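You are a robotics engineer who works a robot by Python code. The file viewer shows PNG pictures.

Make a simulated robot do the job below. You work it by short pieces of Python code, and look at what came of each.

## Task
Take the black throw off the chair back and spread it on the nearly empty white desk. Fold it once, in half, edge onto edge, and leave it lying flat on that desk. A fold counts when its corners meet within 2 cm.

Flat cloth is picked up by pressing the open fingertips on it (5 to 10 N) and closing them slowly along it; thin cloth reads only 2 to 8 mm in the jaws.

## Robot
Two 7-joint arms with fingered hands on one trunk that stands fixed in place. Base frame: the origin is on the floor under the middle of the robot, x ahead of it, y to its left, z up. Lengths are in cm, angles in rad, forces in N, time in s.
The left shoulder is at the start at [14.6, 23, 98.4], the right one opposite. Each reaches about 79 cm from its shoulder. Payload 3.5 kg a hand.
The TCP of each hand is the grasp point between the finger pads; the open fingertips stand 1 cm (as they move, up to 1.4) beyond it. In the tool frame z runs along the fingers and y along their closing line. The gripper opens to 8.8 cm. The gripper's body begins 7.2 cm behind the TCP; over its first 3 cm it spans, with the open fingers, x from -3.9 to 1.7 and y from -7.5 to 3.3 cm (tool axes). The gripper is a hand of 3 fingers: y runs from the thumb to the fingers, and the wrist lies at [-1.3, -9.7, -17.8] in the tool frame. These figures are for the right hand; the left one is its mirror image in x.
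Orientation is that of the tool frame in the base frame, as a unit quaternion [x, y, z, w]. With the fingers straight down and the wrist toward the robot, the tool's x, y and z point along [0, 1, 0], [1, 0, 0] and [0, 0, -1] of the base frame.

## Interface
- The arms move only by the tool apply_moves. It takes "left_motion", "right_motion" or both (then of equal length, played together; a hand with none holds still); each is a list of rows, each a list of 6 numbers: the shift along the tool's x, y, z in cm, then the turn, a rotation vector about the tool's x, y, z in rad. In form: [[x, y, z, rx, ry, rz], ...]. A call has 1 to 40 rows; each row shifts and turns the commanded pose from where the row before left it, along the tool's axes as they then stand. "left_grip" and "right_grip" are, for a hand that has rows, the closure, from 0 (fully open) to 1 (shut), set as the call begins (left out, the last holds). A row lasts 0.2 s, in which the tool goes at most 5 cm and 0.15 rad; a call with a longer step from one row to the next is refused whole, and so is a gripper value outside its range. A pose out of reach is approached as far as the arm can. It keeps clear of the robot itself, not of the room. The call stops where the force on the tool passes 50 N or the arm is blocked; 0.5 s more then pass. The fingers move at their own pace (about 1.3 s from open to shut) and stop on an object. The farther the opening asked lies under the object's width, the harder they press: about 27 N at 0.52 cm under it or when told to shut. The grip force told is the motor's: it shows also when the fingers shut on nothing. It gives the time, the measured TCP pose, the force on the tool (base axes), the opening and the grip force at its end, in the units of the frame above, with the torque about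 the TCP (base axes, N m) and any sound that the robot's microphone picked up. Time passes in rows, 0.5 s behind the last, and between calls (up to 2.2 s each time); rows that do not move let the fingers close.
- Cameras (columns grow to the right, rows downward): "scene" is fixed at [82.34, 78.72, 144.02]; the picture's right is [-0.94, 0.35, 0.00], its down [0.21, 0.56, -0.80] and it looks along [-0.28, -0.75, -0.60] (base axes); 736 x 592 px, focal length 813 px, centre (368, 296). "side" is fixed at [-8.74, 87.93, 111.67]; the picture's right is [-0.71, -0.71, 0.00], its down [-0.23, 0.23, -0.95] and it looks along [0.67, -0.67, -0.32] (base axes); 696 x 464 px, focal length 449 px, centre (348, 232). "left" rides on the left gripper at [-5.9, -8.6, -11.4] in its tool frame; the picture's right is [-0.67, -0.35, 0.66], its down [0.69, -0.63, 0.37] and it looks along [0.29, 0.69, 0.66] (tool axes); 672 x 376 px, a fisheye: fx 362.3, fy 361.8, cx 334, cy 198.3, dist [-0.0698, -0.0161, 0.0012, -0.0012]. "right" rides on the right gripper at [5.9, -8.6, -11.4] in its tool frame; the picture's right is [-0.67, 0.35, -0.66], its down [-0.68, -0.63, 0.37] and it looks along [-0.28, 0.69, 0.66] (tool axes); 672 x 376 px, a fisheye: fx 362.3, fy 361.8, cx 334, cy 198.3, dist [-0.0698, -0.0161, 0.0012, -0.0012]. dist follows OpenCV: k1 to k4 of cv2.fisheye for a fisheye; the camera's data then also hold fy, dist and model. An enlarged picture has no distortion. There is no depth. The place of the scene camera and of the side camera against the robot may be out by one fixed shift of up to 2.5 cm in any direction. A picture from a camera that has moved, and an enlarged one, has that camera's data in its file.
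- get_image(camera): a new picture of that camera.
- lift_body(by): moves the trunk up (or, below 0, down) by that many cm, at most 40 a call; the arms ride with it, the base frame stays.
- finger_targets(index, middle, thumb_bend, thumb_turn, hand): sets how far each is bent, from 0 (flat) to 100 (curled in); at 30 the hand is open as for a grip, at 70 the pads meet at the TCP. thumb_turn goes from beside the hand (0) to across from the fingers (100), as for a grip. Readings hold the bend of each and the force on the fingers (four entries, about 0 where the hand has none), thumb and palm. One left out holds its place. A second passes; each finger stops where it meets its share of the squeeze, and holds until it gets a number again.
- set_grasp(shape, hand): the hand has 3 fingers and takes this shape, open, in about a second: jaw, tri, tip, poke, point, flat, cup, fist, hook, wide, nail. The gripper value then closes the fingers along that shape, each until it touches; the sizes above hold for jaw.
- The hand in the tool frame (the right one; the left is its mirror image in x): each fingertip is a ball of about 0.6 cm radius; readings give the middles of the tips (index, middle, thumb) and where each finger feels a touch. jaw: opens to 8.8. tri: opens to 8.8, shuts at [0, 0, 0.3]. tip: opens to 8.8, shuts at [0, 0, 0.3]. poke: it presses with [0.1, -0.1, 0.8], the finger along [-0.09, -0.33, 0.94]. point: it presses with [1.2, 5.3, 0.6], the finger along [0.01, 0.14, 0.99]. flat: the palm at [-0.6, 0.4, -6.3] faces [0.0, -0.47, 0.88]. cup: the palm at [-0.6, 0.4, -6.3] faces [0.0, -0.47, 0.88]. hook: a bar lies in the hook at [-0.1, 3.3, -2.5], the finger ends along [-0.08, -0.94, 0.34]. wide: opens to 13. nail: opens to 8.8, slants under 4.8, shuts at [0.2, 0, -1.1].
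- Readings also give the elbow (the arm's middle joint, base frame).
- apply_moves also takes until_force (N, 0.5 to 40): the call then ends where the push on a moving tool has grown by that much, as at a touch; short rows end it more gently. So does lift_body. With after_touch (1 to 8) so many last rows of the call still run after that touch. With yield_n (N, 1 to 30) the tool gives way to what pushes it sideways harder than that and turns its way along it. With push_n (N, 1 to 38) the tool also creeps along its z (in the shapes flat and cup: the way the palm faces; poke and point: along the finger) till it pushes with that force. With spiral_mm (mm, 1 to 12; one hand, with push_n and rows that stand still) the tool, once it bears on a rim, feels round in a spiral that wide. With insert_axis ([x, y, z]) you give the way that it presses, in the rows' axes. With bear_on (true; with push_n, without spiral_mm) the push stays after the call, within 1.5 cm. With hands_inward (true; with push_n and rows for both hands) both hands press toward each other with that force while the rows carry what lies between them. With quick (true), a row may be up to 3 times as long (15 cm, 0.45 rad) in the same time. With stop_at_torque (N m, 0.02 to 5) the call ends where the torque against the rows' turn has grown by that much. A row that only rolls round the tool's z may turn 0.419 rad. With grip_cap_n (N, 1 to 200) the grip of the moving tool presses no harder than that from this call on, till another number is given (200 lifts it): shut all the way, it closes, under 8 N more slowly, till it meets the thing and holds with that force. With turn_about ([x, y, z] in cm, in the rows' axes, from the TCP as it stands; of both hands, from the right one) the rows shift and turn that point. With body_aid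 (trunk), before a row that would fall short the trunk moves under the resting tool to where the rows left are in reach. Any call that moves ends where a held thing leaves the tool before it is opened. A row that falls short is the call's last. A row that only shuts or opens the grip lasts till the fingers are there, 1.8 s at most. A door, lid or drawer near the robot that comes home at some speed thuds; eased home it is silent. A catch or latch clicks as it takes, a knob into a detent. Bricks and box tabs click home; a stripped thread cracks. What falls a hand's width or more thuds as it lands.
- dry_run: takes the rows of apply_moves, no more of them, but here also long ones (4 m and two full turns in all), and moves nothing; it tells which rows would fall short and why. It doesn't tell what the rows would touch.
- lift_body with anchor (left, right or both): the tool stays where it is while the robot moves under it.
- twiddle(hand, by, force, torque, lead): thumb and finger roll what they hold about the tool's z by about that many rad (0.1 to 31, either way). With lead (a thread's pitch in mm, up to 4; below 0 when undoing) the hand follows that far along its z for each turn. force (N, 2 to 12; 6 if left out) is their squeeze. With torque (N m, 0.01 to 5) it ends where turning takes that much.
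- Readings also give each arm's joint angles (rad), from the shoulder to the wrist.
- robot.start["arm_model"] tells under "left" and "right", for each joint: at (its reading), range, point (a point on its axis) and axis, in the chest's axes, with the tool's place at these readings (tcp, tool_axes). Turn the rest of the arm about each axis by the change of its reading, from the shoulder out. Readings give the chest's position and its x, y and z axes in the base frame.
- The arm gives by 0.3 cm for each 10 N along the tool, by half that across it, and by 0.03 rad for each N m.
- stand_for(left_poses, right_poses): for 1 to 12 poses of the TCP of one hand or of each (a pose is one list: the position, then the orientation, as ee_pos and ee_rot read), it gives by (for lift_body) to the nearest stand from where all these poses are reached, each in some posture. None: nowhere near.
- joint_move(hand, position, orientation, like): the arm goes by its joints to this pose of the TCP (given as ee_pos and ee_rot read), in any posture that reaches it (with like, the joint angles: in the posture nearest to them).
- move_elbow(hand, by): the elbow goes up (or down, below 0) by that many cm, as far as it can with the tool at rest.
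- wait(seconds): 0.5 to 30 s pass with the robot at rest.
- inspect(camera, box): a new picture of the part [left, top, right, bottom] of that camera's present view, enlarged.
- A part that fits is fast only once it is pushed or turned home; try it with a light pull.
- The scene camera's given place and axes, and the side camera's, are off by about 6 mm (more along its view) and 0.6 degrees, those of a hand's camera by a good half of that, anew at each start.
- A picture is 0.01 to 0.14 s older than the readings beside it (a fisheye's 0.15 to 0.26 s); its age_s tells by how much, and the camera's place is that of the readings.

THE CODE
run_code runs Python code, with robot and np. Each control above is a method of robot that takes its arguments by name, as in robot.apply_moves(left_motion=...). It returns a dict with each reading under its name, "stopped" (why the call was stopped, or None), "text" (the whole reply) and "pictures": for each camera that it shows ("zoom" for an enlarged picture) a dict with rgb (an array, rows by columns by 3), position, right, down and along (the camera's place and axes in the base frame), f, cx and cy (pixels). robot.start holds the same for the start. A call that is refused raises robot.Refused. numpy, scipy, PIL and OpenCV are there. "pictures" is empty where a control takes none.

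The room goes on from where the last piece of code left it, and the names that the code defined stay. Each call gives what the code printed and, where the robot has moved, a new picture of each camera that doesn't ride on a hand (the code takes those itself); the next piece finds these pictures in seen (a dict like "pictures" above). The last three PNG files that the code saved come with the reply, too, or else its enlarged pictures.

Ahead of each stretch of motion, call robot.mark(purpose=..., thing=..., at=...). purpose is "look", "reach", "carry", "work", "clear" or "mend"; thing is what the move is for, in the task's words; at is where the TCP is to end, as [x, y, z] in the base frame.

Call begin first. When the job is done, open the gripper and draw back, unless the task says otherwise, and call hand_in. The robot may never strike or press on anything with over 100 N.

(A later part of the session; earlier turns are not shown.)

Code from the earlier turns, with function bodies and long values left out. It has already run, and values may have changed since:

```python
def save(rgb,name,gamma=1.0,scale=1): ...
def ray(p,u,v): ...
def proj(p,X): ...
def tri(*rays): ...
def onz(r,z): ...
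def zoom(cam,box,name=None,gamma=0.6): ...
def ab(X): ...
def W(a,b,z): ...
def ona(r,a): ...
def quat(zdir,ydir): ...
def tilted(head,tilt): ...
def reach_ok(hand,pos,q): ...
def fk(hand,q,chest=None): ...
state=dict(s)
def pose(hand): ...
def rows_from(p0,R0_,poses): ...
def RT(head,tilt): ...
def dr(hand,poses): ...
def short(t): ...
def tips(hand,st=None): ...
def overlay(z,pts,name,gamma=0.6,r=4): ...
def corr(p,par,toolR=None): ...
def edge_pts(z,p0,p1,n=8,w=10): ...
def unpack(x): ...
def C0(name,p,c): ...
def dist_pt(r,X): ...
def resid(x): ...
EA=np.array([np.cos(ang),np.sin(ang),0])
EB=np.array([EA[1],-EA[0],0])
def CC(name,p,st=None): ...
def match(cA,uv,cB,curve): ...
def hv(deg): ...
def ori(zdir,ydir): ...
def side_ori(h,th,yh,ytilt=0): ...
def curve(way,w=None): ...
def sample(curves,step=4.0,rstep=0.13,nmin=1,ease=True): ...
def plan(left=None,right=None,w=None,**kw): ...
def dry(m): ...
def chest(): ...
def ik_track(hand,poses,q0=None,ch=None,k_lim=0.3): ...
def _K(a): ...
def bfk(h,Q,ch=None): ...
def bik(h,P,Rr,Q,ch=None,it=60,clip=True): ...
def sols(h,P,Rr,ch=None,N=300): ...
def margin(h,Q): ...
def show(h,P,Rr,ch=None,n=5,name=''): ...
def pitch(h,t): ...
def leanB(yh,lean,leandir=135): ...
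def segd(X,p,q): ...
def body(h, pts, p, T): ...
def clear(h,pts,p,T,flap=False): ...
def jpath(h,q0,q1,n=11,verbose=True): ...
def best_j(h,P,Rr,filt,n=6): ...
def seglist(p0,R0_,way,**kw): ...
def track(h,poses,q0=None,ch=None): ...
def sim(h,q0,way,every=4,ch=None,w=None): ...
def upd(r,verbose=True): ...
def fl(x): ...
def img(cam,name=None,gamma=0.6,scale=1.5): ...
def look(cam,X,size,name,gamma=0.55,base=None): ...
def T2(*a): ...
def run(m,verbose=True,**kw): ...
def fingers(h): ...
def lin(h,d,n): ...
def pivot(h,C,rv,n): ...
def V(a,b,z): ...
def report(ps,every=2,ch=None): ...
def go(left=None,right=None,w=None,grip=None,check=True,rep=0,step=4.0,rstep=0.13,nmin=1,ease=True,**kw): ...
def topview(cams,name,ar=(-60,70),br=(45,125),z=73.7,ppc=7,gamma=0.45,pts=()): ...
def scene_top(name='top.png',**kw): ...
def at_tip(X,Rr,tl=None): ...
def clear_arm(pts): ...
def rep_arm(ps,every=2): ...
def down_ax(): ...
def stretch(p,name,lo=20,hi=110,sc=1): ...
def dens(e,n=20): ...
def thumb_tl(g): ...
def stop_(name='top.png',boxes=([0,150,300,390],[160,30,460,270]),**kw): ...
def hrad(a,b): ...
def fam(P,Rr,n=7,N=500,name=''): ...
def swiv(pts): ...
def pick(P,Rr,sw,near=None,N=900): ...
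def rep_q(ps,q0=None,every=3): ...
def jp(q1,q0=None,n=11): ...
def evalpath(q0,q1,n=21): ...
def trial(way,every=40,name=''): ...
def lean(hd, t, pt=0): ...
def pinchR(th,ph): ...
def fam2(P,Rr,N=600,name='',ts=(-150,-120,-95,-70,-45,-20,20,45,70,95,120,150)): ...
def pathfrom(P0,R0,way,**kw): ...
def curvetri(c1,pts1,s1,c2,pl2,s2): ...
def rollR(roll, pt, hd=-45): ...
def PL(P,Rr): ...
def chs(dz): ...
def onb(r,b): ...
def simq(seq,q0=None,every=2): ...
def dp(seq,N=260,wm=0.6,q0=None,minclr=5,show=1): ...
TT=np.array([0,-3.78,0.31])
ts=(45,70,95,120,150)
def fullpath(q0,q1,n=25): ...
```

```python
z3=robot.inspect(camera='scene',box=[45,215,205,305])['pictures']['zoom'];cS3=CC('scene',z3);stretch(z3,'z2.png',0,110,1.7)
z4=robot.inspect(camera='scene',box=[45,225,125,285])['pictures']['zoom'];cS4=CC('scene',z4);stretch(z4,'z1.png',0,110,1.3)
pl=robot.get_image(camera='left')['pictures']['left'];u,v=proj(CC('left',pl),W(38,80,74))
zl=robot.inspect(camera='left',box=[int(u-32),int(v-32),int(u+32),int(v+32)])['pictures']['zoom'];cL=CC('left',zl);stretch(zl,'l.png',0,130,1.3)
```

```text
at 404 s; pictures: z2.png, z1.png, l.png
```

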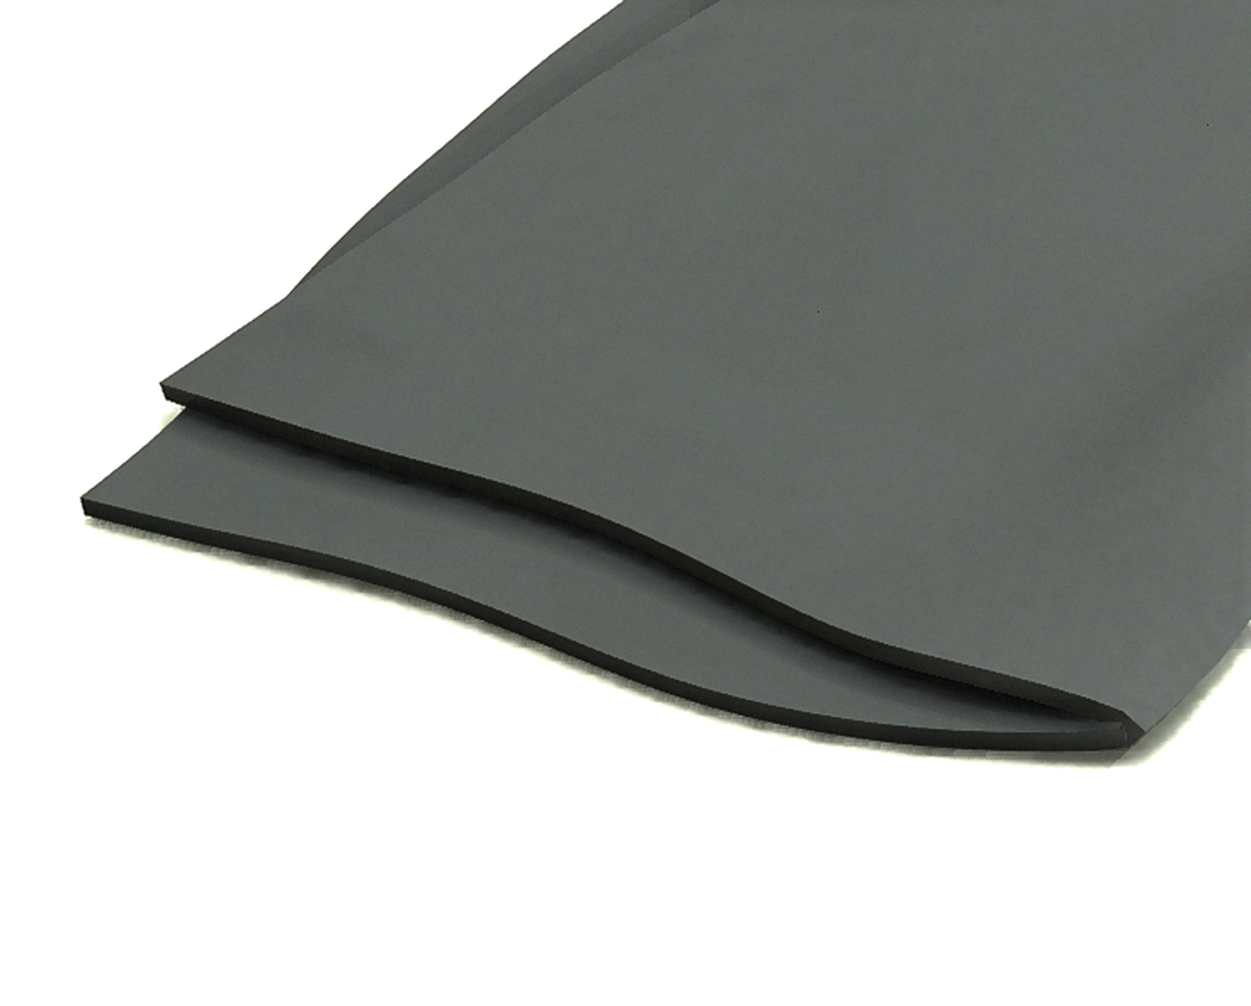

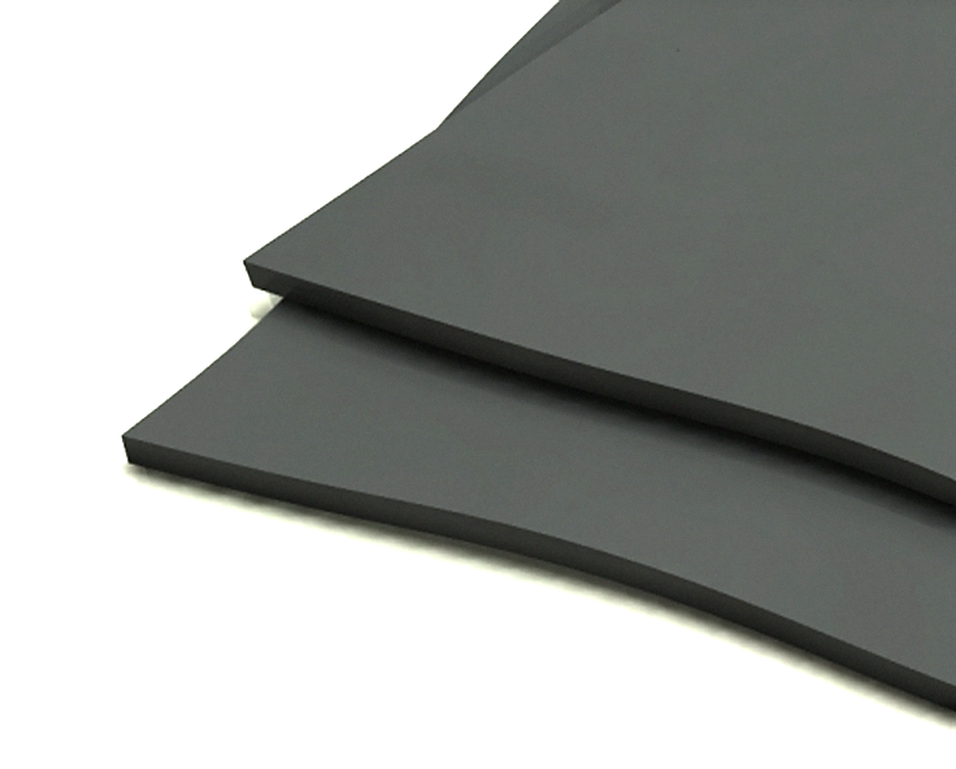

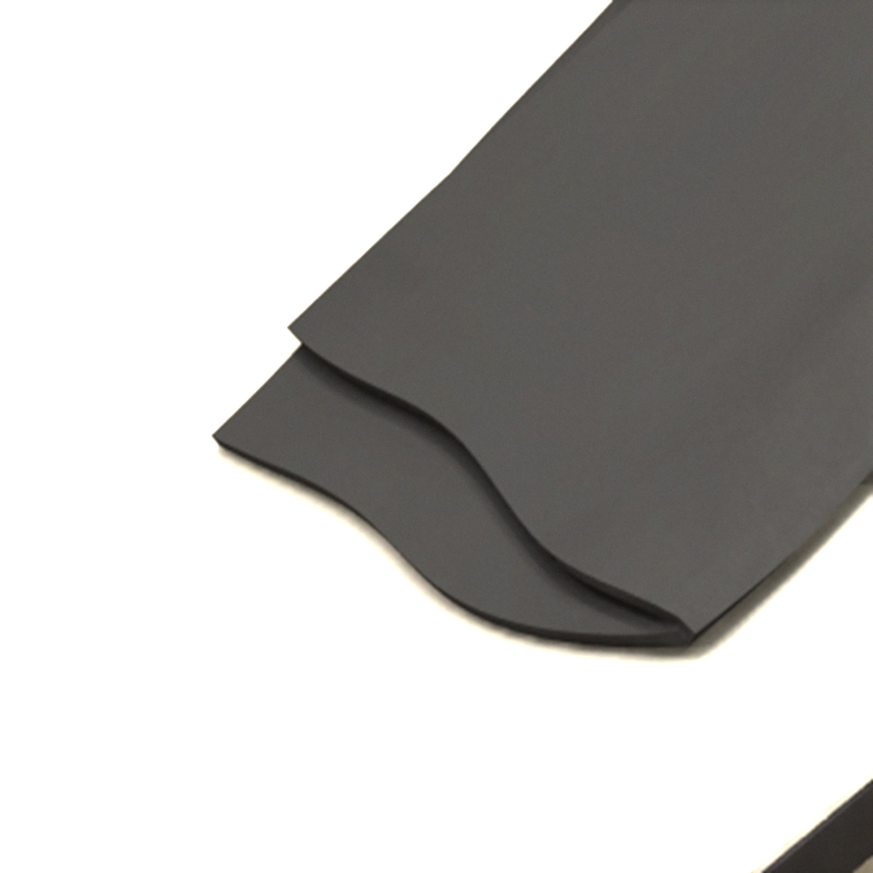

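```python
A_=T2(ray(cS4,122/1.3,436/1.3),ray(cL,212/1.3,436/1.3));D_=T2(ray(cS4,244/1.3,261/1.3),ray(cL,288/1.3,327/1.3));print('A',A_,'D',D_)
print('crease',T2(ray(cS3,1143/1.7,730/1.7),ray(cL,695/1.3,633/1.3)))
for z_ in (73.8,74.2,74.6,75,75.4): print(z_,'A',ab(onz(ray(cS4,122/1.3,436/1.3),z_)),ab(onz(ray(cL,212/1.3,436/1.3),z_)),'D',ab(onz(ray(cS4,244/1.3,261/1.3),z_)),ab(onz(ray(cL,288/1.3,327/1.3),z_)))
curvetri(cS3,[(300,428),(400,456),(500,484),(600,518),(700,568),(800,615),(900,650),(1000,675),(1100,703)],1.7,cL,[(288,327),(340,372),(400,398),(450,430),(490,480),(540,542),(600,580),(680,618)],1.3)
print('lower')
curvetri(cS3,[(200,525),(300,548),(400,575),(500,612),(600,652),(700,688),(800,714),(900,728),(1000,733)],1.7,cL,[(212,436),(280,468),(340,500),(400,552),(450,595),(520,624),(600,637),(680,634)],1.3)
```

```text
A (array([39.8, 90.6, 73.5]), [0.19, 0.19]) D (array([36.2, 91.5, 73.8]), [0.18, 0.18])
crease (array([37.7, 66.9, 73.7]), [0.17, 0.17])
73.8 A [39.9 90.4 73.8] [39.9 89.5 73.8] D [36.  91.8 73.8] [36.4 91.2 73.8]
74.2 A [40.3 89.9 74.2] [40.  88.8 74.2] D [36.5 91.3 74.2] [36.5 90.4 74.2]
74.6 A [40.7 89.5 74.6] [40.1 88.  74.6] D [36.9 90.8 74.6] [36.6 89.6 74.6]
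75 A [41.1 89.  75. ] [40.2 87.2 75. ] D [37.3 90.3 75. ] [36.8 88.8 75. ]
75.4 A [41.5 88.5 75.4] [40.3 86.4 75.4] D [37.8 89.8 75.4] [36.9 88.  75.4]
(300, 428) (array([36.8, 87.4, 74.4]), [0.01, 0.01]) [320. 354.]
(400, 456) (array([36.9, 84.8, 74.6]), [0.0, 0.0]) [354. 378.]
(500, 484) (array([36.8, 82.5, 74.4]), [0.0, 0.0]) [399. 398.]
(600, 518) (array([36.9, 80. , 74.4]), [0.0, 0.0]) [442. 425.]
(700, 568) (array([37.2, 77.4, 74.2]), [0.0, 0.0]) [481. 468.]
(800, 615) (array([37.7, 74.7, 74.2]), [0.01, 0.01]) [516. 512.]
(900, 650) (array([38.1, 72. , 74.4]), [0.0, 0.0]) [552. 549.]
(1000, 675) (array([38.2, 69.7, 74.6]), [0.0, 0.0]) [594. 576.]
(1100, 703) (array([38. , 67.6, 74.5]), [0.01, 0.01]) [646. 602.]
lower
(200, 525) (array([39.9, 87.3, 74. ]), [0.01, 0.01]) [239. 449.]
(300, 548) (array([39.8, 85. , 74.1]), [0.0, 0.0]) [277. 467.]
(400, 575) (array([39.6, 82.6, 74.1]), [0.0, 0.0]) [317. 488.]
(500, 612) (array([39.6, 80.4, 73.9]), [0.01, 0.01]) [359. 517.]
(600, 652) (array([39.8, 77.8, 73.8]), [0.01, 0.01]) [398. 551.]
(700, 688) (array([39.9, 75.4, 73.8]), [0.01, 0.01]) [437. 584.]
(800, 714) (array([39.9, 73.2, 73.7]), [0.0, 0.0]) [483. 609.]
(900, 728) (array([39.7, 71. , 74. ]), [0.0, 0.0]) [526. 625.]
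(1000, 733) (array([39.4, 68.9, 74.3]), [0.0, 0.0]) [575. 633.]
at 404 s; pictures: none, as the robot has not moved
```

```python
TIc=np.array([0.57,3.82,0.34])
for hd,t_ in [(45,-30),(45,-38),(30,-28),(30,-35)]:
    Rr=lean(hd,t_,0)
    e=at_tip(W(37.7,88.3,74.4),Rr,TIc)
    way=[(W(-44,85,81),pitch(-82,20)),(W(-15,84,87),pitch(-45,12)),(W(15,85,86),lean(0,t_*0.5,5)),(e[0]+W(-2,-1,5),Rr),e,(W(41,87.5,75.5),lean(hd,t_-5,10))]
    m,ps=plan(right=way,step=4.5);print(hd,t_,'cam',ab(e[0]+Rr.apply([5.9,-8.6,-11.4])),'thumb',ab(e[0]+Rr.apply([0,-0.7,0.3])),'mid',ab(e[0]+Rr.apply([-0.99,3.86,0.29])));dry(m);rep_q(ps,every=6)
```

```text
45 -30 cam [25.3 77.8 81.9] thumb [33.2 88.8 74.7] mid [37.7 89.6 75.2]
31 rows: ['every row is in reach']
5 [-36.4  83.9  84.2] el [-27.  42. 102.] sw53 [ 1.49  2.46 -1.58  1.3   1.8  -0.63  0.9 ] e0.0 desk 19.2 chair 36.0
11 [-12.7  84.   87. ] el [-25.  44. 102.] sw65 [ 1.46  2.39 -1.13  1.6   1.87 -0.88  0.86] e0.0 desk 23.2 chair 35.7
17 [12.5 84.8 86.2] el [-18.  56.  94.] sw89 [ 1.52  1.83 -0.75  1.54  1.66 -1.09  0.63] e0.0 desk 15.8 chair 28.7
23 [28.2 86.6 82.6] el [-2. 60. 89.] sw110 [ 1.78  1.25 -0.74  1.04  1.66 -1.25 -0.2 ] e0.0 desk 9.9 chair 22.2
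29 [38.1 88.2 75.1] el [ 9. 58. 87.] sw120 [ 1.87  0.86 -0.7   0.46  1.67 -0.99 -0.91] e0.0 desk 7.9 chair 13.7
30 [41.  87.5 75.5] el [12. 56. 87.] sw123 [ 1.92  0.78 -0.68  0.34  1.68 -0.92 -1.04] e0.0 desk 8.5 chair 13.0
45 -38 cam [25.3 76.9 80.4] thumb [33.2 88.7 74.8] mid [37.7 89.5 75.4]
31 rows: ['every row is in reach']
5 [-36.3  83.8  84.2] el [-27.  42. 102.] sw53 [ 1.49  2.46 -1.58  1.3   1.8  -0.63  0.89] e0.0 desk 19.3 chair 36.0
11 [-12.4  84.   87. ] el [-25.  44. 102.] sw65 [ 1.46  2.39 -1.13  1.6   1.86 -0.87  0.86] e0.0 desk 23.2 chair 35.7
17 [12.9 84.8 86.2] el [-18.  55.  94.] sw87 [ 1.49  1.84 -0.75  1.59  1.57 -1.03  0.65] e0.0 desk 16.0 chair 28.4
23 [28.2 86.5 82.6] el [-4. 60. 88.] sw106 [ 1.74  1.3  -0.77  1.18  1.53 -1.15 -0.14] e0.0 desk 9.5 chair 20.6
29 [38.  88.2 75.2] el [ 6. 59. 85.] sw113 [ 1.77  0.96 -0.76  0.75  1.51 -0.86 -0.77] e0.0 desk 5.8 chair 12.1
30 [41.  87.5 75.5] el [ 8. 58. 85.] sw115 [ 1.79  0.89 -0.75  0.67  1.51 -0.79 -0.86] e0.0 desk 5.9 chair 11.4
30 -28 cam [27.1 75.4 80.8] thumb [33.2 87.7 74.1] mid [37.3 89.6 75.2]
28 rows: ['every row is in reach']
5 [-35.8  83.8  84.3] el [-27.  42. 102.] sw53 [ 1.49  2.47 -1.57  1.31  1.8  -0.64  0.89] e0.0 desk 19.4 chair 36.0
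11 [-11.  84.  87.] el [-25.  45. 102.] sw66 [ 1.46  2.37 -1.11  1.61  1.86 -0.88  0.85] e0.0 desk 23.1 chair 35.6
17 [14.  84.9 86.1] el [-16.  56.  94.] sw92 [ 1.55  1.77 -0.75  1.49  1.69 -1.12  0.56] e0.0 desk 14.8 chair 28.0
23 [32.6 87.1 77.7] el [ 1. 60. 87.] sw109 [ 1.76  1.12 -0.79  0.96  1.5  -1.09 -0.17] e0.0 desk 7.7 chair 16.0
27 [41.  87.5 75.5] el [ 7. 58. 84.] sw113 [ 1.78  0.9  -0.78  0.72  1.38 -0.74 -0.44] e0.0 desk 5.7 chair 11.3
30 -35 cam [27.1 74.7 79.2] thumb [33.2 87.8 74.1] mid [37.3 89.5 75.3]
28 rows: ['every row is in reach']
5 [-35.7  83.8  84.4] el [-27.  42. 102.] sw53 [ 1.49  2.47 -1.56  1.31  1.8  -0.64  0.89] e0.0 desk 19.5 chair 36.0
11 [-10.7  84.   87. ] el [-25.  45. 102.] sw66 [ 1.46  2.37 -1.1   1.62  1.84 -0.87  0.86] e0.0 desk 23.1 chair 35.6
17 [14.5 85.  86. ] el [-16.  56.  94.] sw91 [ 1.53  1.78 -0.75  1.54  1.61 -1.06  0.57] e0.0 desk 14.9 chair 27.6
23 [32.5 87.1 77.7] el [-0. 60. 86.] sw105 [ 1.71  1.17 -0.82  1.1   1.34 -1.   -0.09] e0.0 desk 7.2 chair 14.3
27 [41.  87.5 75.5] el [ 6. 58. 84.] sw109 [ 1.74  0.95 -0.83  0.85  1.18 -0.64 -0.31] e0.0 desk 4.8 chair 9.8
at 404 s; pictures: scene, side
```

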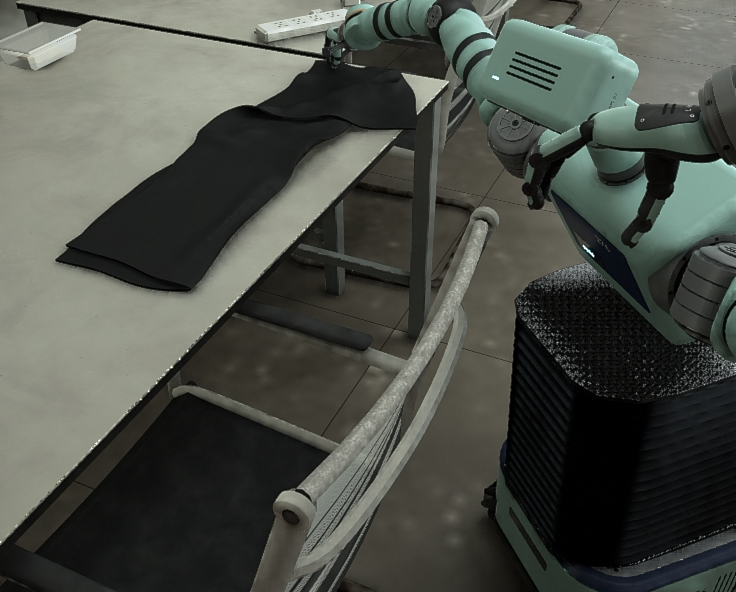

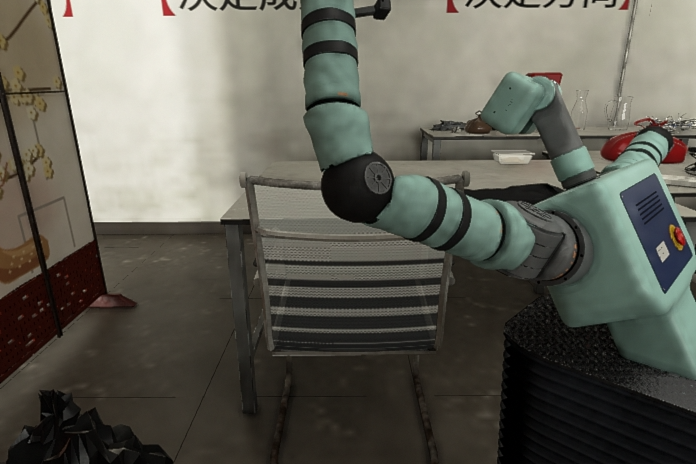

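```python
Rd=lean(45,-30,0);TI6=np.array([0.57,2.35,0.34])
e=at_tip(W(37.9,88.2,74.4),Rd,TI6)
robot.mark(purpose="reach",thing="top left corner of the black throw",at=fl(e[0]))
way=[(W(-45.5,85.5,80),pitch(-85,21)),(W(-15,85,88),pitch(-48,10)),(W(15,86,87),lean(0,-13,3)),(e[0]+W(-2.5,-1,5),Rd),(e[0]+W(0,0,1.8),Rd)]
m,ps=plan(right=way,step=4.5);dry(m);rep_q(ps,every=4)
rows=m['right_motion'];k=int(np.argmin([abs(ab(p)[0]-16) for p,_ in ps['right']]))+1
r=run({'right_motion':rows[:k]},right_grip=0.6)
if ab(state['right_elbow'])[2]>88 and not r['stopped']:
    r=run({'right_motion':rows[k:]});fingers('right')
p=robot.get_image(camera='right')['pictures']['right']; stretch(p,'r.png',0,110,1.5);cR=CC('right',p)
z4=robot.inspect(camera='scene',box=[35,195,155,290])['pictures']['zoom'];cS4=CC('scene',z4);stretch(z4,'z1.png',0,130,1.3)
```

```text
29 rows: ['every row is in reach']
3 [-42.8  84.8  82.1] el [-26.  45. 100.] sw46 [ 1.51  2.35 -1.74  1.08  1.8  -0.57  0.95] e0.0 desk 16.7 chair 36.0
7 [-29.7  84.5  86.4] el [-26.  42. 102.] sw59 [ 1.47  2.45 -1.39  1.36  1.86 -0.8   0.88] e0.0 desk 22.2 chair 35.8
11 [-12.8  85.   88. ] el [-24.  46. 102.] sw68 [ 1.43  2.33 -1.05  1.5   1.92 -1.01  0.89] e0.0 desk 23.8 chair 35.6
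15 [ 4.4 85.5 87.6] el [-20.  53.  97.] sw84 [ 1.46  1.99 -0.76  1.51  1.78 -1.16  0.76] e0.0 desk 18.9 chair 34.8
19 [18.3 86.2 86.6] el [-11.  59.  91.] sw105 [ 1.66  1.54 -0.66  1.29  1.69 -1.32  0.37] e0.0 desk 12.1 chair 27.1
23 [27.4 86.5 83.5] el [-2. 60. 89.] sw113 [ 1.78  1.25 -0.69  1.05  1.64 -1.32 -0.12] e0.0 desk 9.9 chair 23.1
27 [34.2 87.9 78.8] el [ 7. 58. 88.] sw120 [ 1.9   0.95 -0.7   0.59  1.62 -1.23 -0.66] e0.0 desk 9.5 chair 18.4
28 [35.5 88.5 76.8] el [10. 57. 89.] sw122 [ 1.97  0.84 -0.7   0.35  1.61 -1.16 -0.82] e0.0 desk 10.4 chair 16.6
stopped: None t 409.0
left [ 58.5  10.8 111.9] F [-0.3, -0.2, 0.2] w 6.29 gf 0.1 q [ 2.44  1.72 -0.68  1.44  2.86 -2.2   0.76] elb [ 55.1 -14.9 100.1]
right [15.4 86.2 86.9] F [-0.3, -0.7, 0.9] w 3.12 gf 0.1 q [ 1.6   1.65 -0.65  1.35  1.74 -1.3   0.47] elb [-13.4  58.1  92.2]
["right joints allow a turn about the tool's z of: [1.92, -1.047]"]
stopped: None t 411.6
left [ 58.5  10.8 111.9] F [-0.1, 0.0, 0.6] w 6.29 gf 0.0 q [ 2.44  1.72 -0.68  1.45  2.86 -2.2   0.76] elb [ 55.1 -14.6  99.6]
right [35.8 89.  76.9] F [0.8, 0.3, -1.2] w 3.12 gf 0.1 q [ 1.98  0.85 -0.69  0.33  1.62 -1.17 -0.84] elb [10.2 57.2 89.5]
["right joints allow a turn about the tool's z of: [1.92, 0.0]"]
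right tips [array([38.1, 88.8, 76.3]), array([38.2, 90. , 77. ]), array([33.4, 89.1, 76.5])] ff [0.1, 0.0, 0.1, 0.0, 0.0, 0.0] bend [54.0, 54.0, 56.0, 100.0]
at 412 s; pictures: scene, side, r.png, z1.png
```

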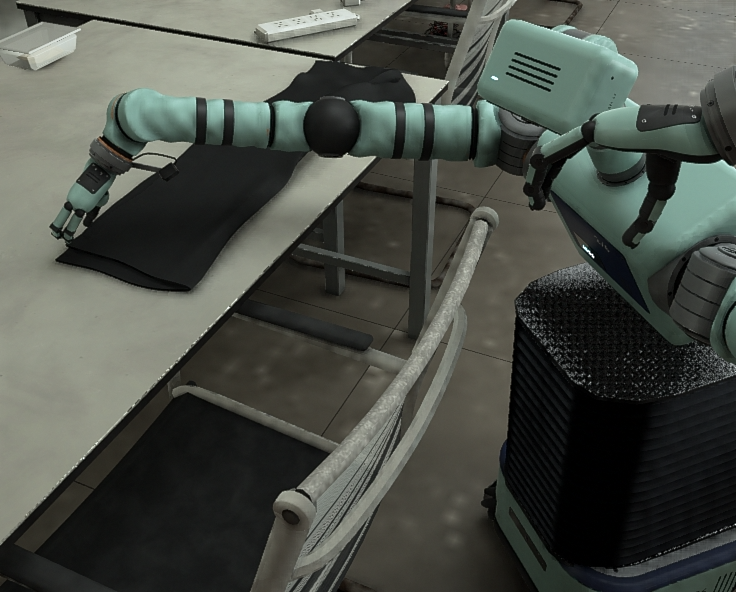

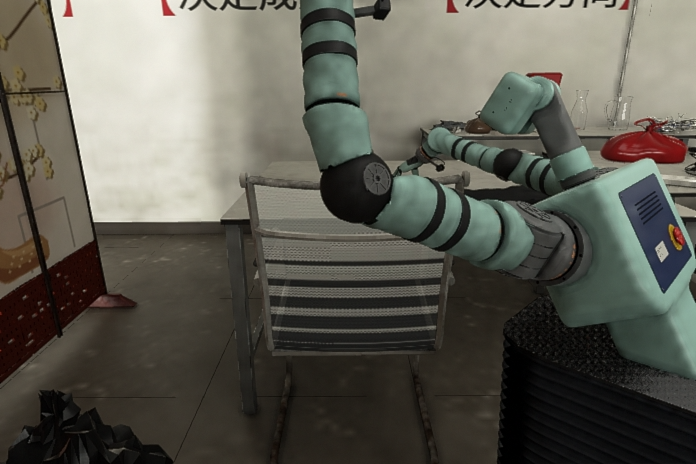

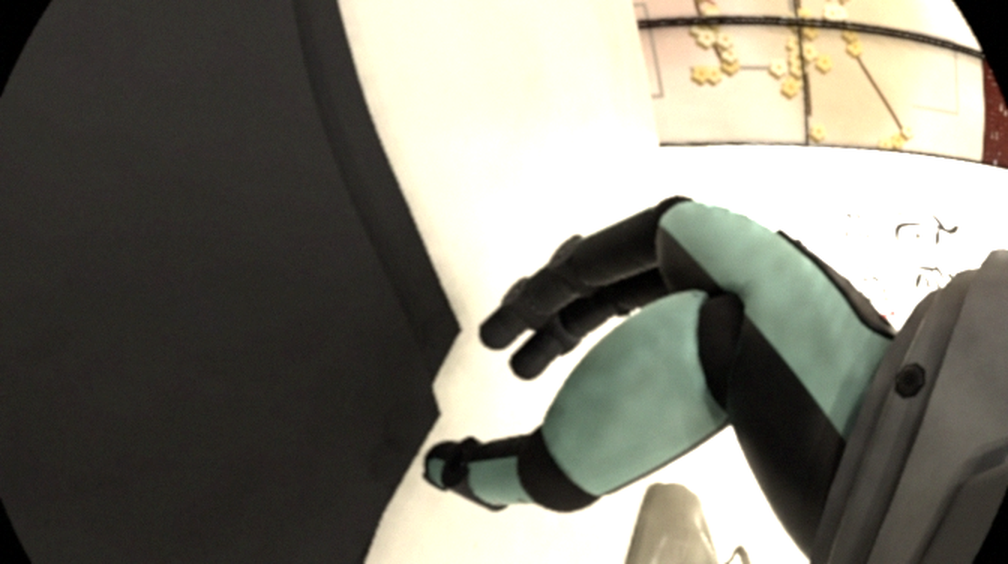

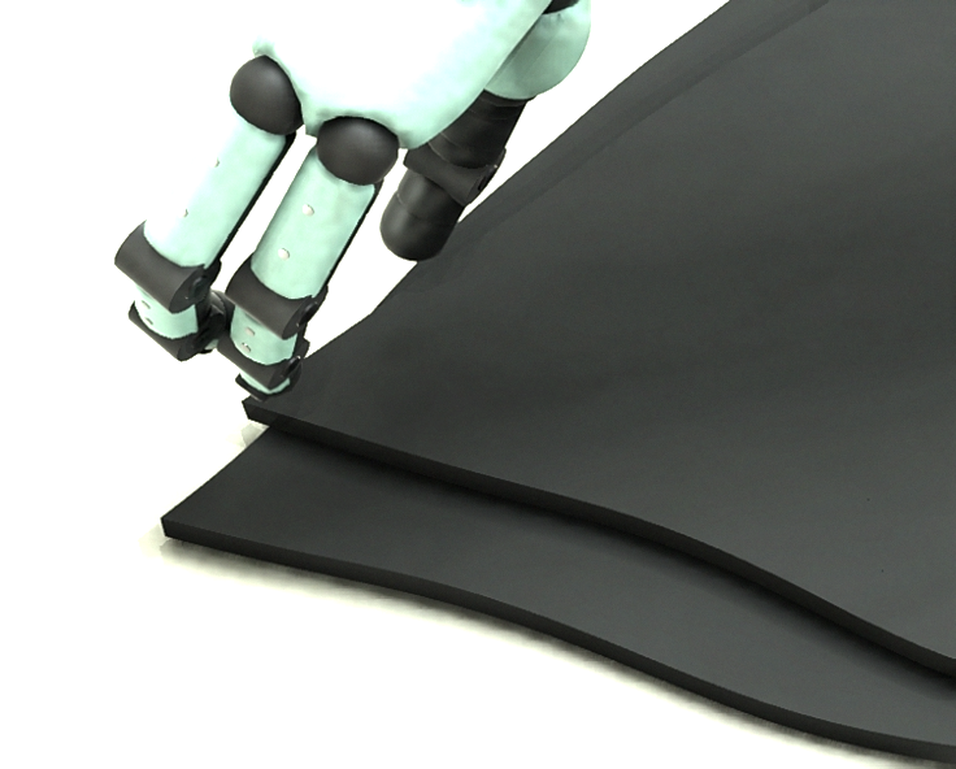

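```python
zr=robot.inspect(camera='right',box=[230,170,370,330])['pictures']['zoom'];cRz=CC('right',zr);stretch(zr,'r.png',10,90,1.4)
print('A',T2(ray(cS4,161/1.3,517/1.3),ray(cR,461/1.5,329/1.5)),'D',T2(ray(cS4,243/1.3,403/1.3),ray(cR,440/1.5,413/1.5)))
print([(proj(cS4,t)*1.3).round(0) for t in tips('right')],[(proj(cR,t)*1.5).round(0) for t in tips('right')]);print(state['right_fingertips'])
```

```text
A (array([39.8, 90.4, 73.7]), [0.15, 0.15]) D (array([36.4, 91.2, 74.1]), [0.14, 0.14])
[array([262., 382.]), array([202., 341.]), array([410., 250.])] [array([503., 334.]), array([531., 362.]), array([451., 463.])]
[[0.44, 2.29, 0.38], [-0.95, 2.34, 0.43], [0.06, -2.42, 0.35]]
at 412 s; pictures: r.png
```

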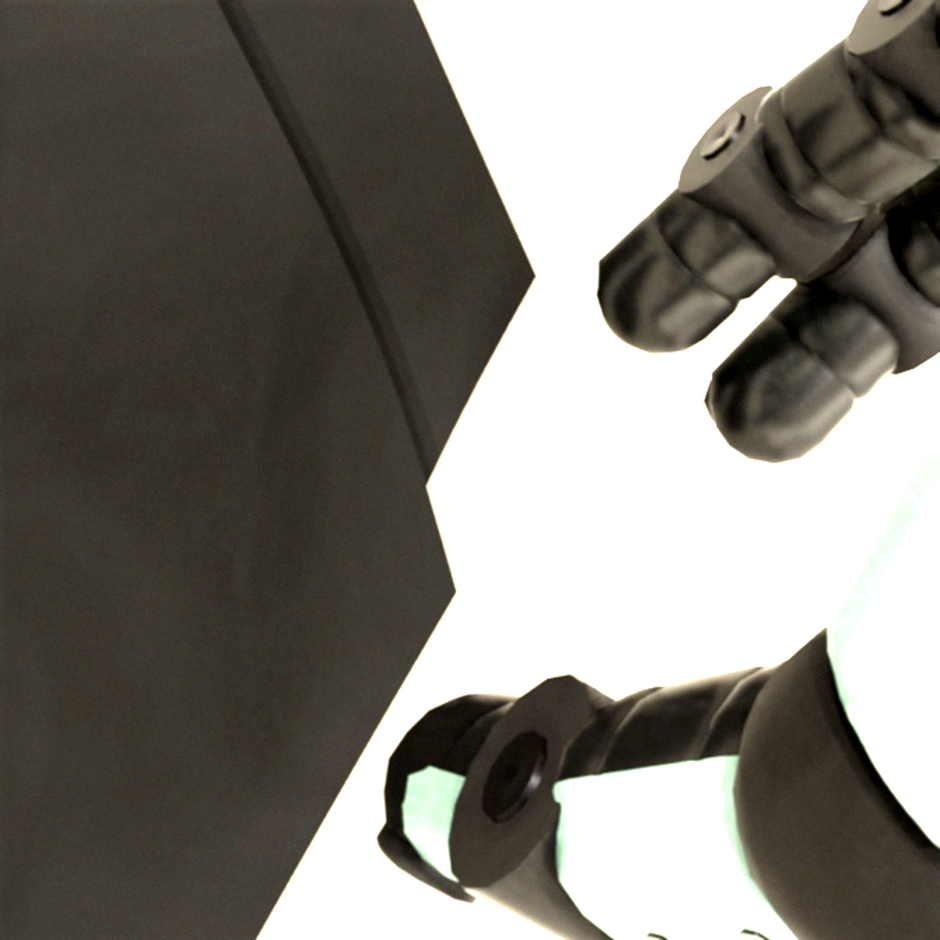

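```python
P,Rr=pose('right');ti=tips('right')[0]
d=W(37.6,89.1,74.0)-ti
r=run({'right_motion':lin('right',d*np.array([1,1,0])+np.array([0,0,-1.3]),3)+lin('right',[0,0,d[2]+1.3],5)},until_force=2.0);fingers('right');print(state['right_ft_force'])
zr=robot.inspect(camera='right',box=[230,170,400,340])['pictures']['zoom'];cRz=CC('right',zr);stretch(zr,'r.png',5,80,1.4)
z4=robot.inspect(camera='scene',box=[35,205,135,285])['pictures']['zoom'];cS4=CC('scene',z4);stretch(z4,'z1.png',0,130,1.3)
zl=robot.inspect(camera='left',box=[int(u-32),int(v-32),int(u+32),int(v+32)])['pictures']['zoom'] if False else None
c=look('left',W(36,88,74.5),30,'l.png')
```

```text
stopped: stopped in row 8 (right hand): the force on the tool changed by as much as was asked; the commanded pose now lies on the row's line, as far along as the tool got t 414.0
left [ 58.6  10.8 111.9] F [0.3, -0.4, -1.3] w 6.29 gf 0.1 q [ 2.44  1.72 -0.68  1.44  2.86 -2.2   0.76] elb [ 55.1 -14.6  99.6]
right [35.2 89.2 74.6] F [0.2, -0.6, 2.3] w 3.53 gf 0.2 q [ 1.92  0.86 -0.68  0.37  1.62 -1.13 -0.84] elb [ 9.6 57.1 88.1]
["right joints allow a turn about the tool's z of: [1.92, 0.0]", "stopped in row 8 (right hand): the force on the tool changed by as much as was asked; the commanded pose now lies on the row's line, as far along as the tool got"]
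right tips [array([37.5, 89. , 74. ]), array([37.6, 90.2, 74.7]), array([32.8, 89.4, 74.5])] ff [0.0, 0.1, 0.0, 0.0, 0.1, 0.0] bend [54.0, 54.0, 51.0, 100.0]
[0.2, -0.6, 2.3]
at 414 s; pictures: scene, side, r.png, z1.png, l.png
```

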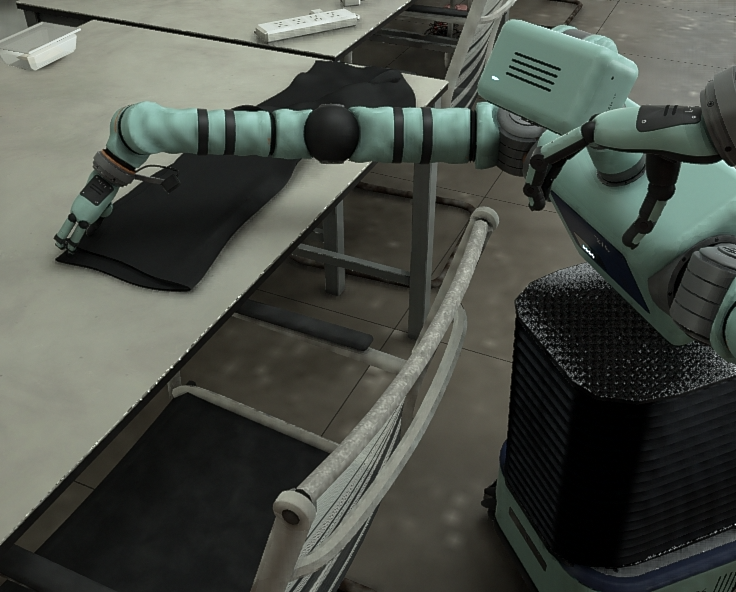

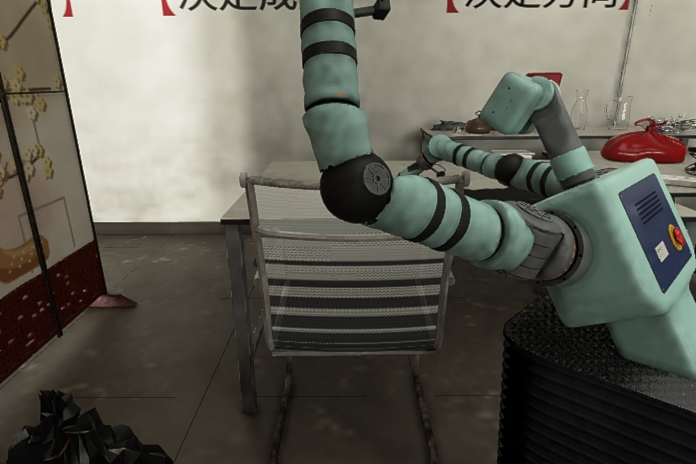

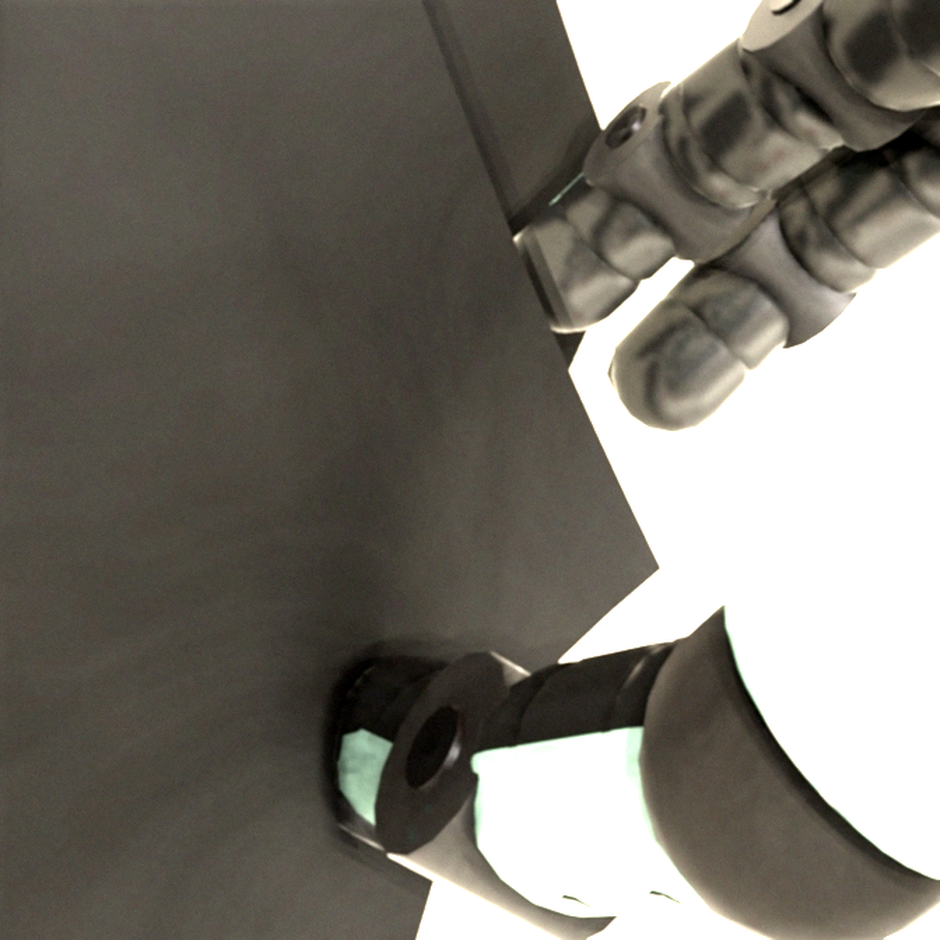

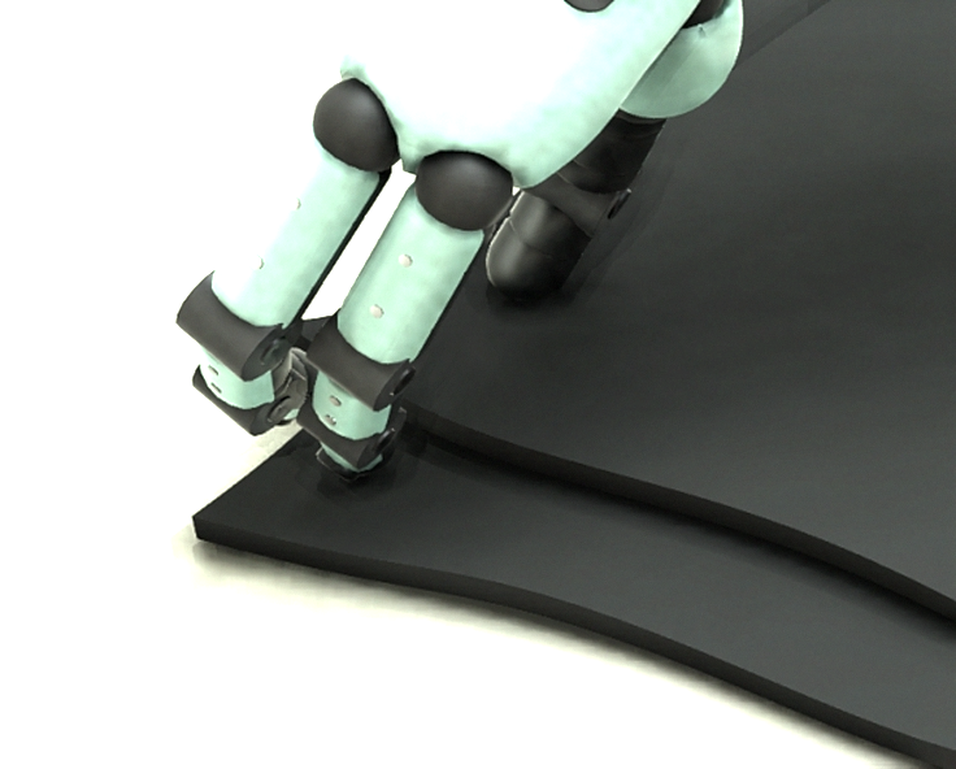

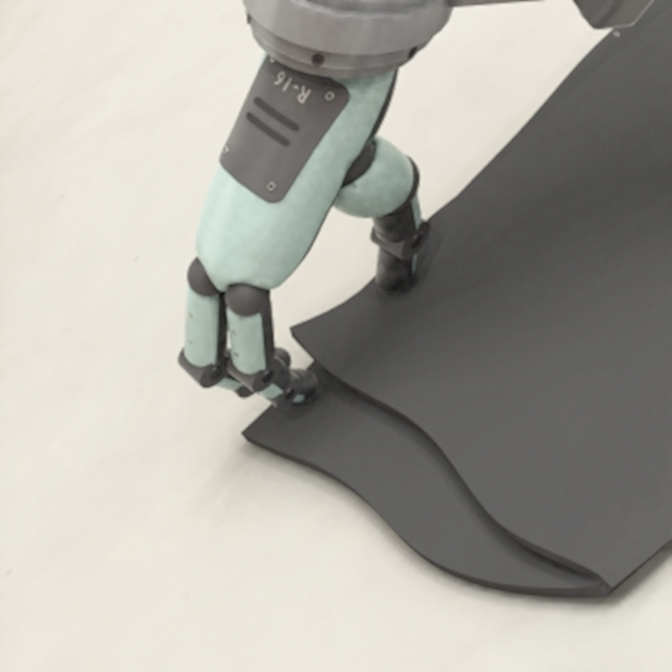

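```python
rows=[fl(np.r_[pose('right')[1].inv().apply(W(-0.45,0,0.06)),0,0,0])]*3+[[0]*6]*6
r=run({'right_motion':rows},right_grip=1.0);fingers('right')
zr=robot.inspect(camera='right',box=[230,170,400,340])['pictures']['zoom'];cRz=CC('right',zr);stretch(zr,'r.png',5,80,1.4)
z4=robot.inspect(camera='scene',box=[35,205,135,285])['pictures']['zoom'];cS4=CC('scene',z4);stretch(z4,'z1.png',0,130,1.3)
c=look('left',W(36,88,74.5),30,'l.png')
```

```text
stopped: None t 416.2
left [ 58.5  10.8 111.9] F [-0.2, -0.5, -0.2] w 6.29 gf 0.1 q [ 2.44  1.72 -0.68  1.44  2.86 -2.2   0.76] elb [ 55.1 -14.6  99.6]
right [33.9 89.2 74.6] F [-1.0, -1.4, 1.9] w 0.43 gf 26.7 q [ 1.83  0.95 -0.68  0.57  1.62 -1.16 -0.73] elb [ 6.7 58.6 86.8]
["right joints allow a turn about the tool's z of: [2.094, 0.0]"]
right tips [array([34.3, 88.9, 74.2]), array([34.3, 89.7, 74.6]), array([33. , 89.3, 74.5])] ff [0.1, 0.0, 0.0, 0.0, 0.0, 0.1] bend [71.0, 70.0, 66.0, 100.0]
at 416 s; pictures: scene, side, r.png, z1.png, l.png
```

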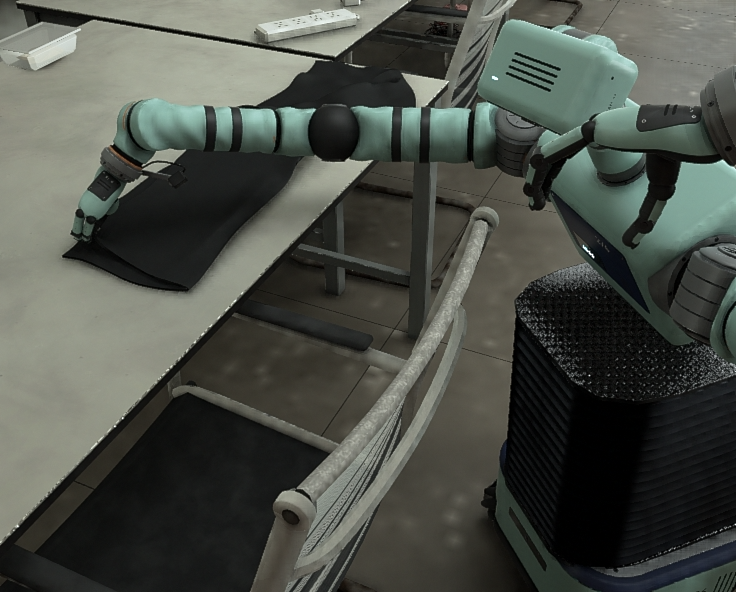

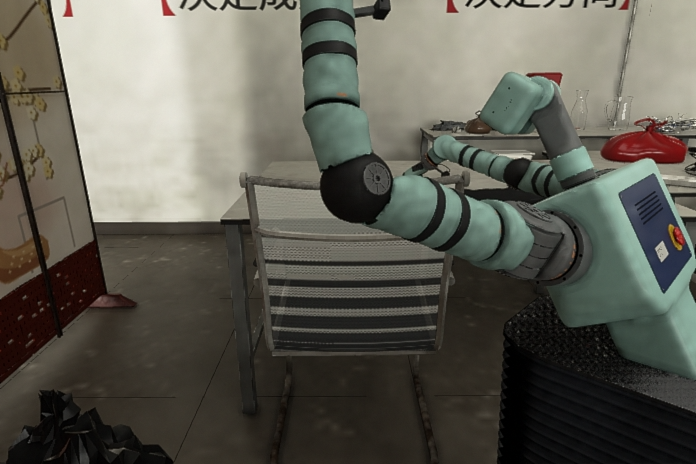

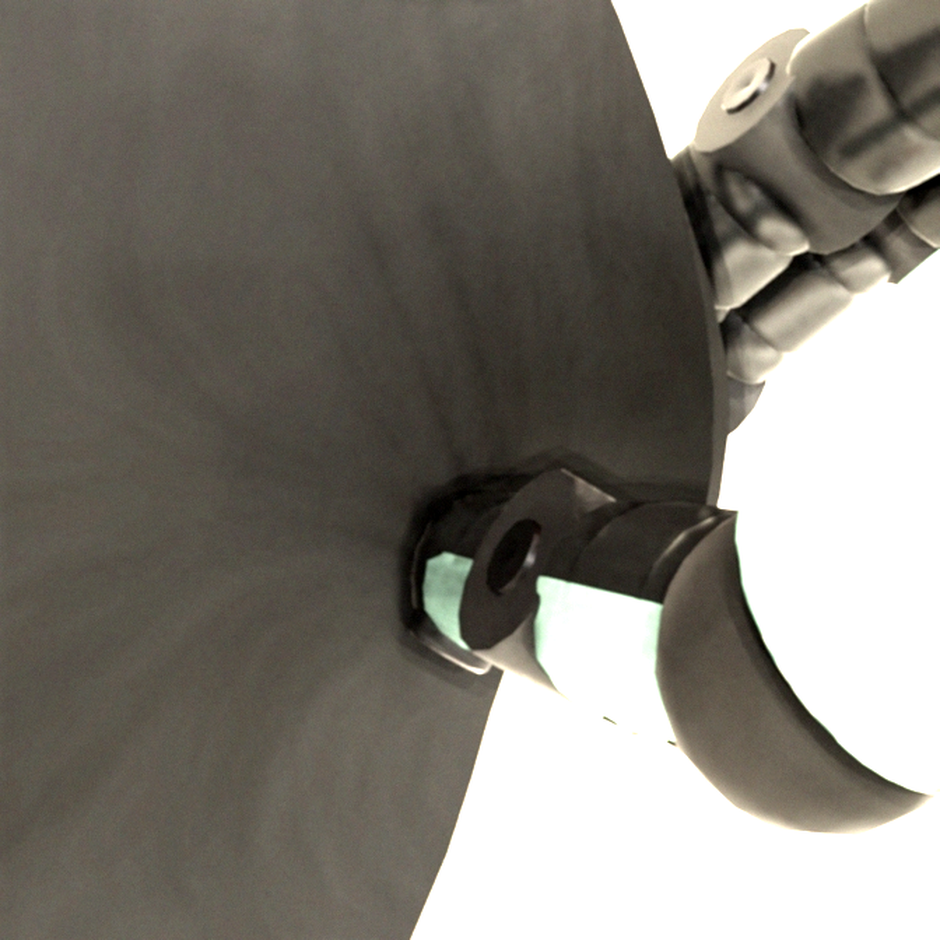

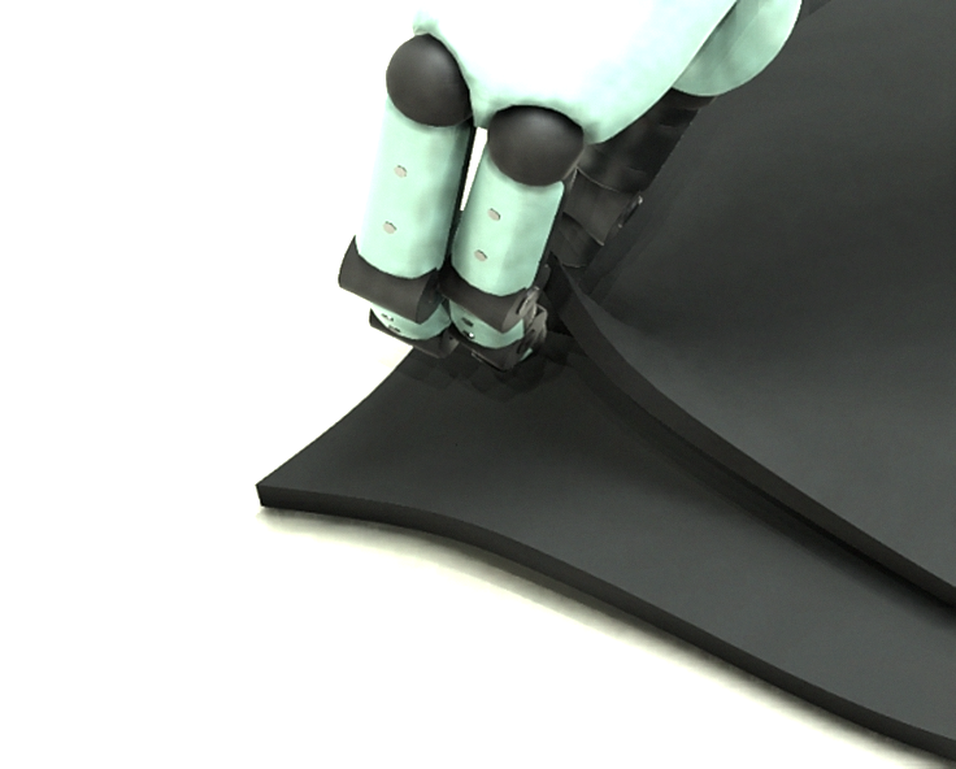

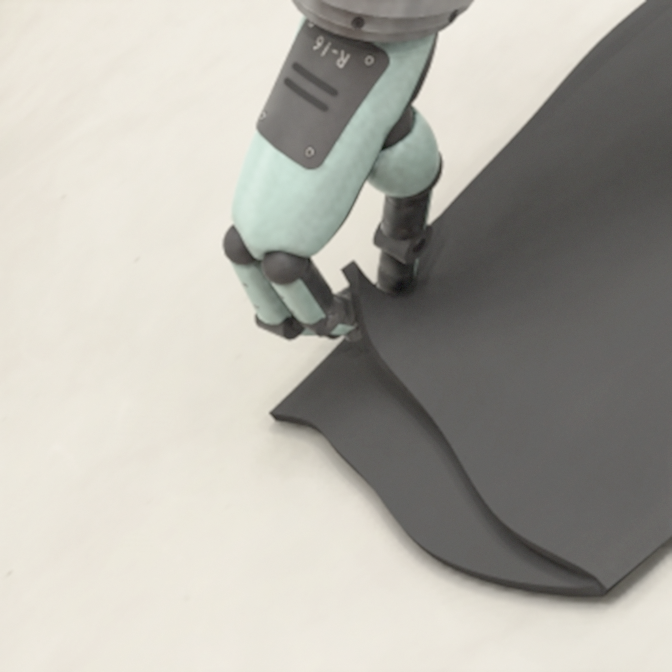

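```python
robot.mark(purpose="work",thing="top left corner of the black throw",at=fl(W(37.5,88.4,75.5)))
r=run({'right_motion':lin('right',W(0.6,-0.2,1.4),3)});fingers('right')
zr=robot.inspect(camera='right',box=[200,150,400,340])['pictures']['zoom'];cRz=CC('right',zr);stretch(zr,'r.png',5,80,1.4)
z4=robot.inspect(camera='scene',box=[35,205,135,285])['pictures']['zoom'];cS4=CC('scene',z4);stretch(z4,'z1.png',0,130,1.3)
c=look('left',W(36,88,74.5),30,'l.png')
```

```text
stopped: None t 417.8
left [ 58.5  10.8 112. ] F [0.1, -0.3, -0.1] w 6.29 gf 0.1 q [ 2.44  1.72 -0.68  1.44  2.86 -2.2   0.76] elb [ 55.1 -14.6  99.6]
right [34.3 88.8 76. ] F [-0.6, -0.1, -0.5] w 0.14 gf 26.6 q [ 1.86  0.94 -0.68  0.57  1.61 -1.19 -0.7 ] elb [ 6.7 58.5 87.4]
["right joints allow a turn about the tool's z of: [2.094, 0.0]"]
right tips [array([34.6, 88.6, 75.7]), array([34.8, 89.8, 76. ]), array([33.4, 88.9, 75.9])] ff [0.0, 0.0, 0.1, 0.0, 0.0, 0.1] bend [71.0, 70.0, 67.0, 100.0]
at 418 s; pictures: scene, side, r.png, z1.png, l.png
```

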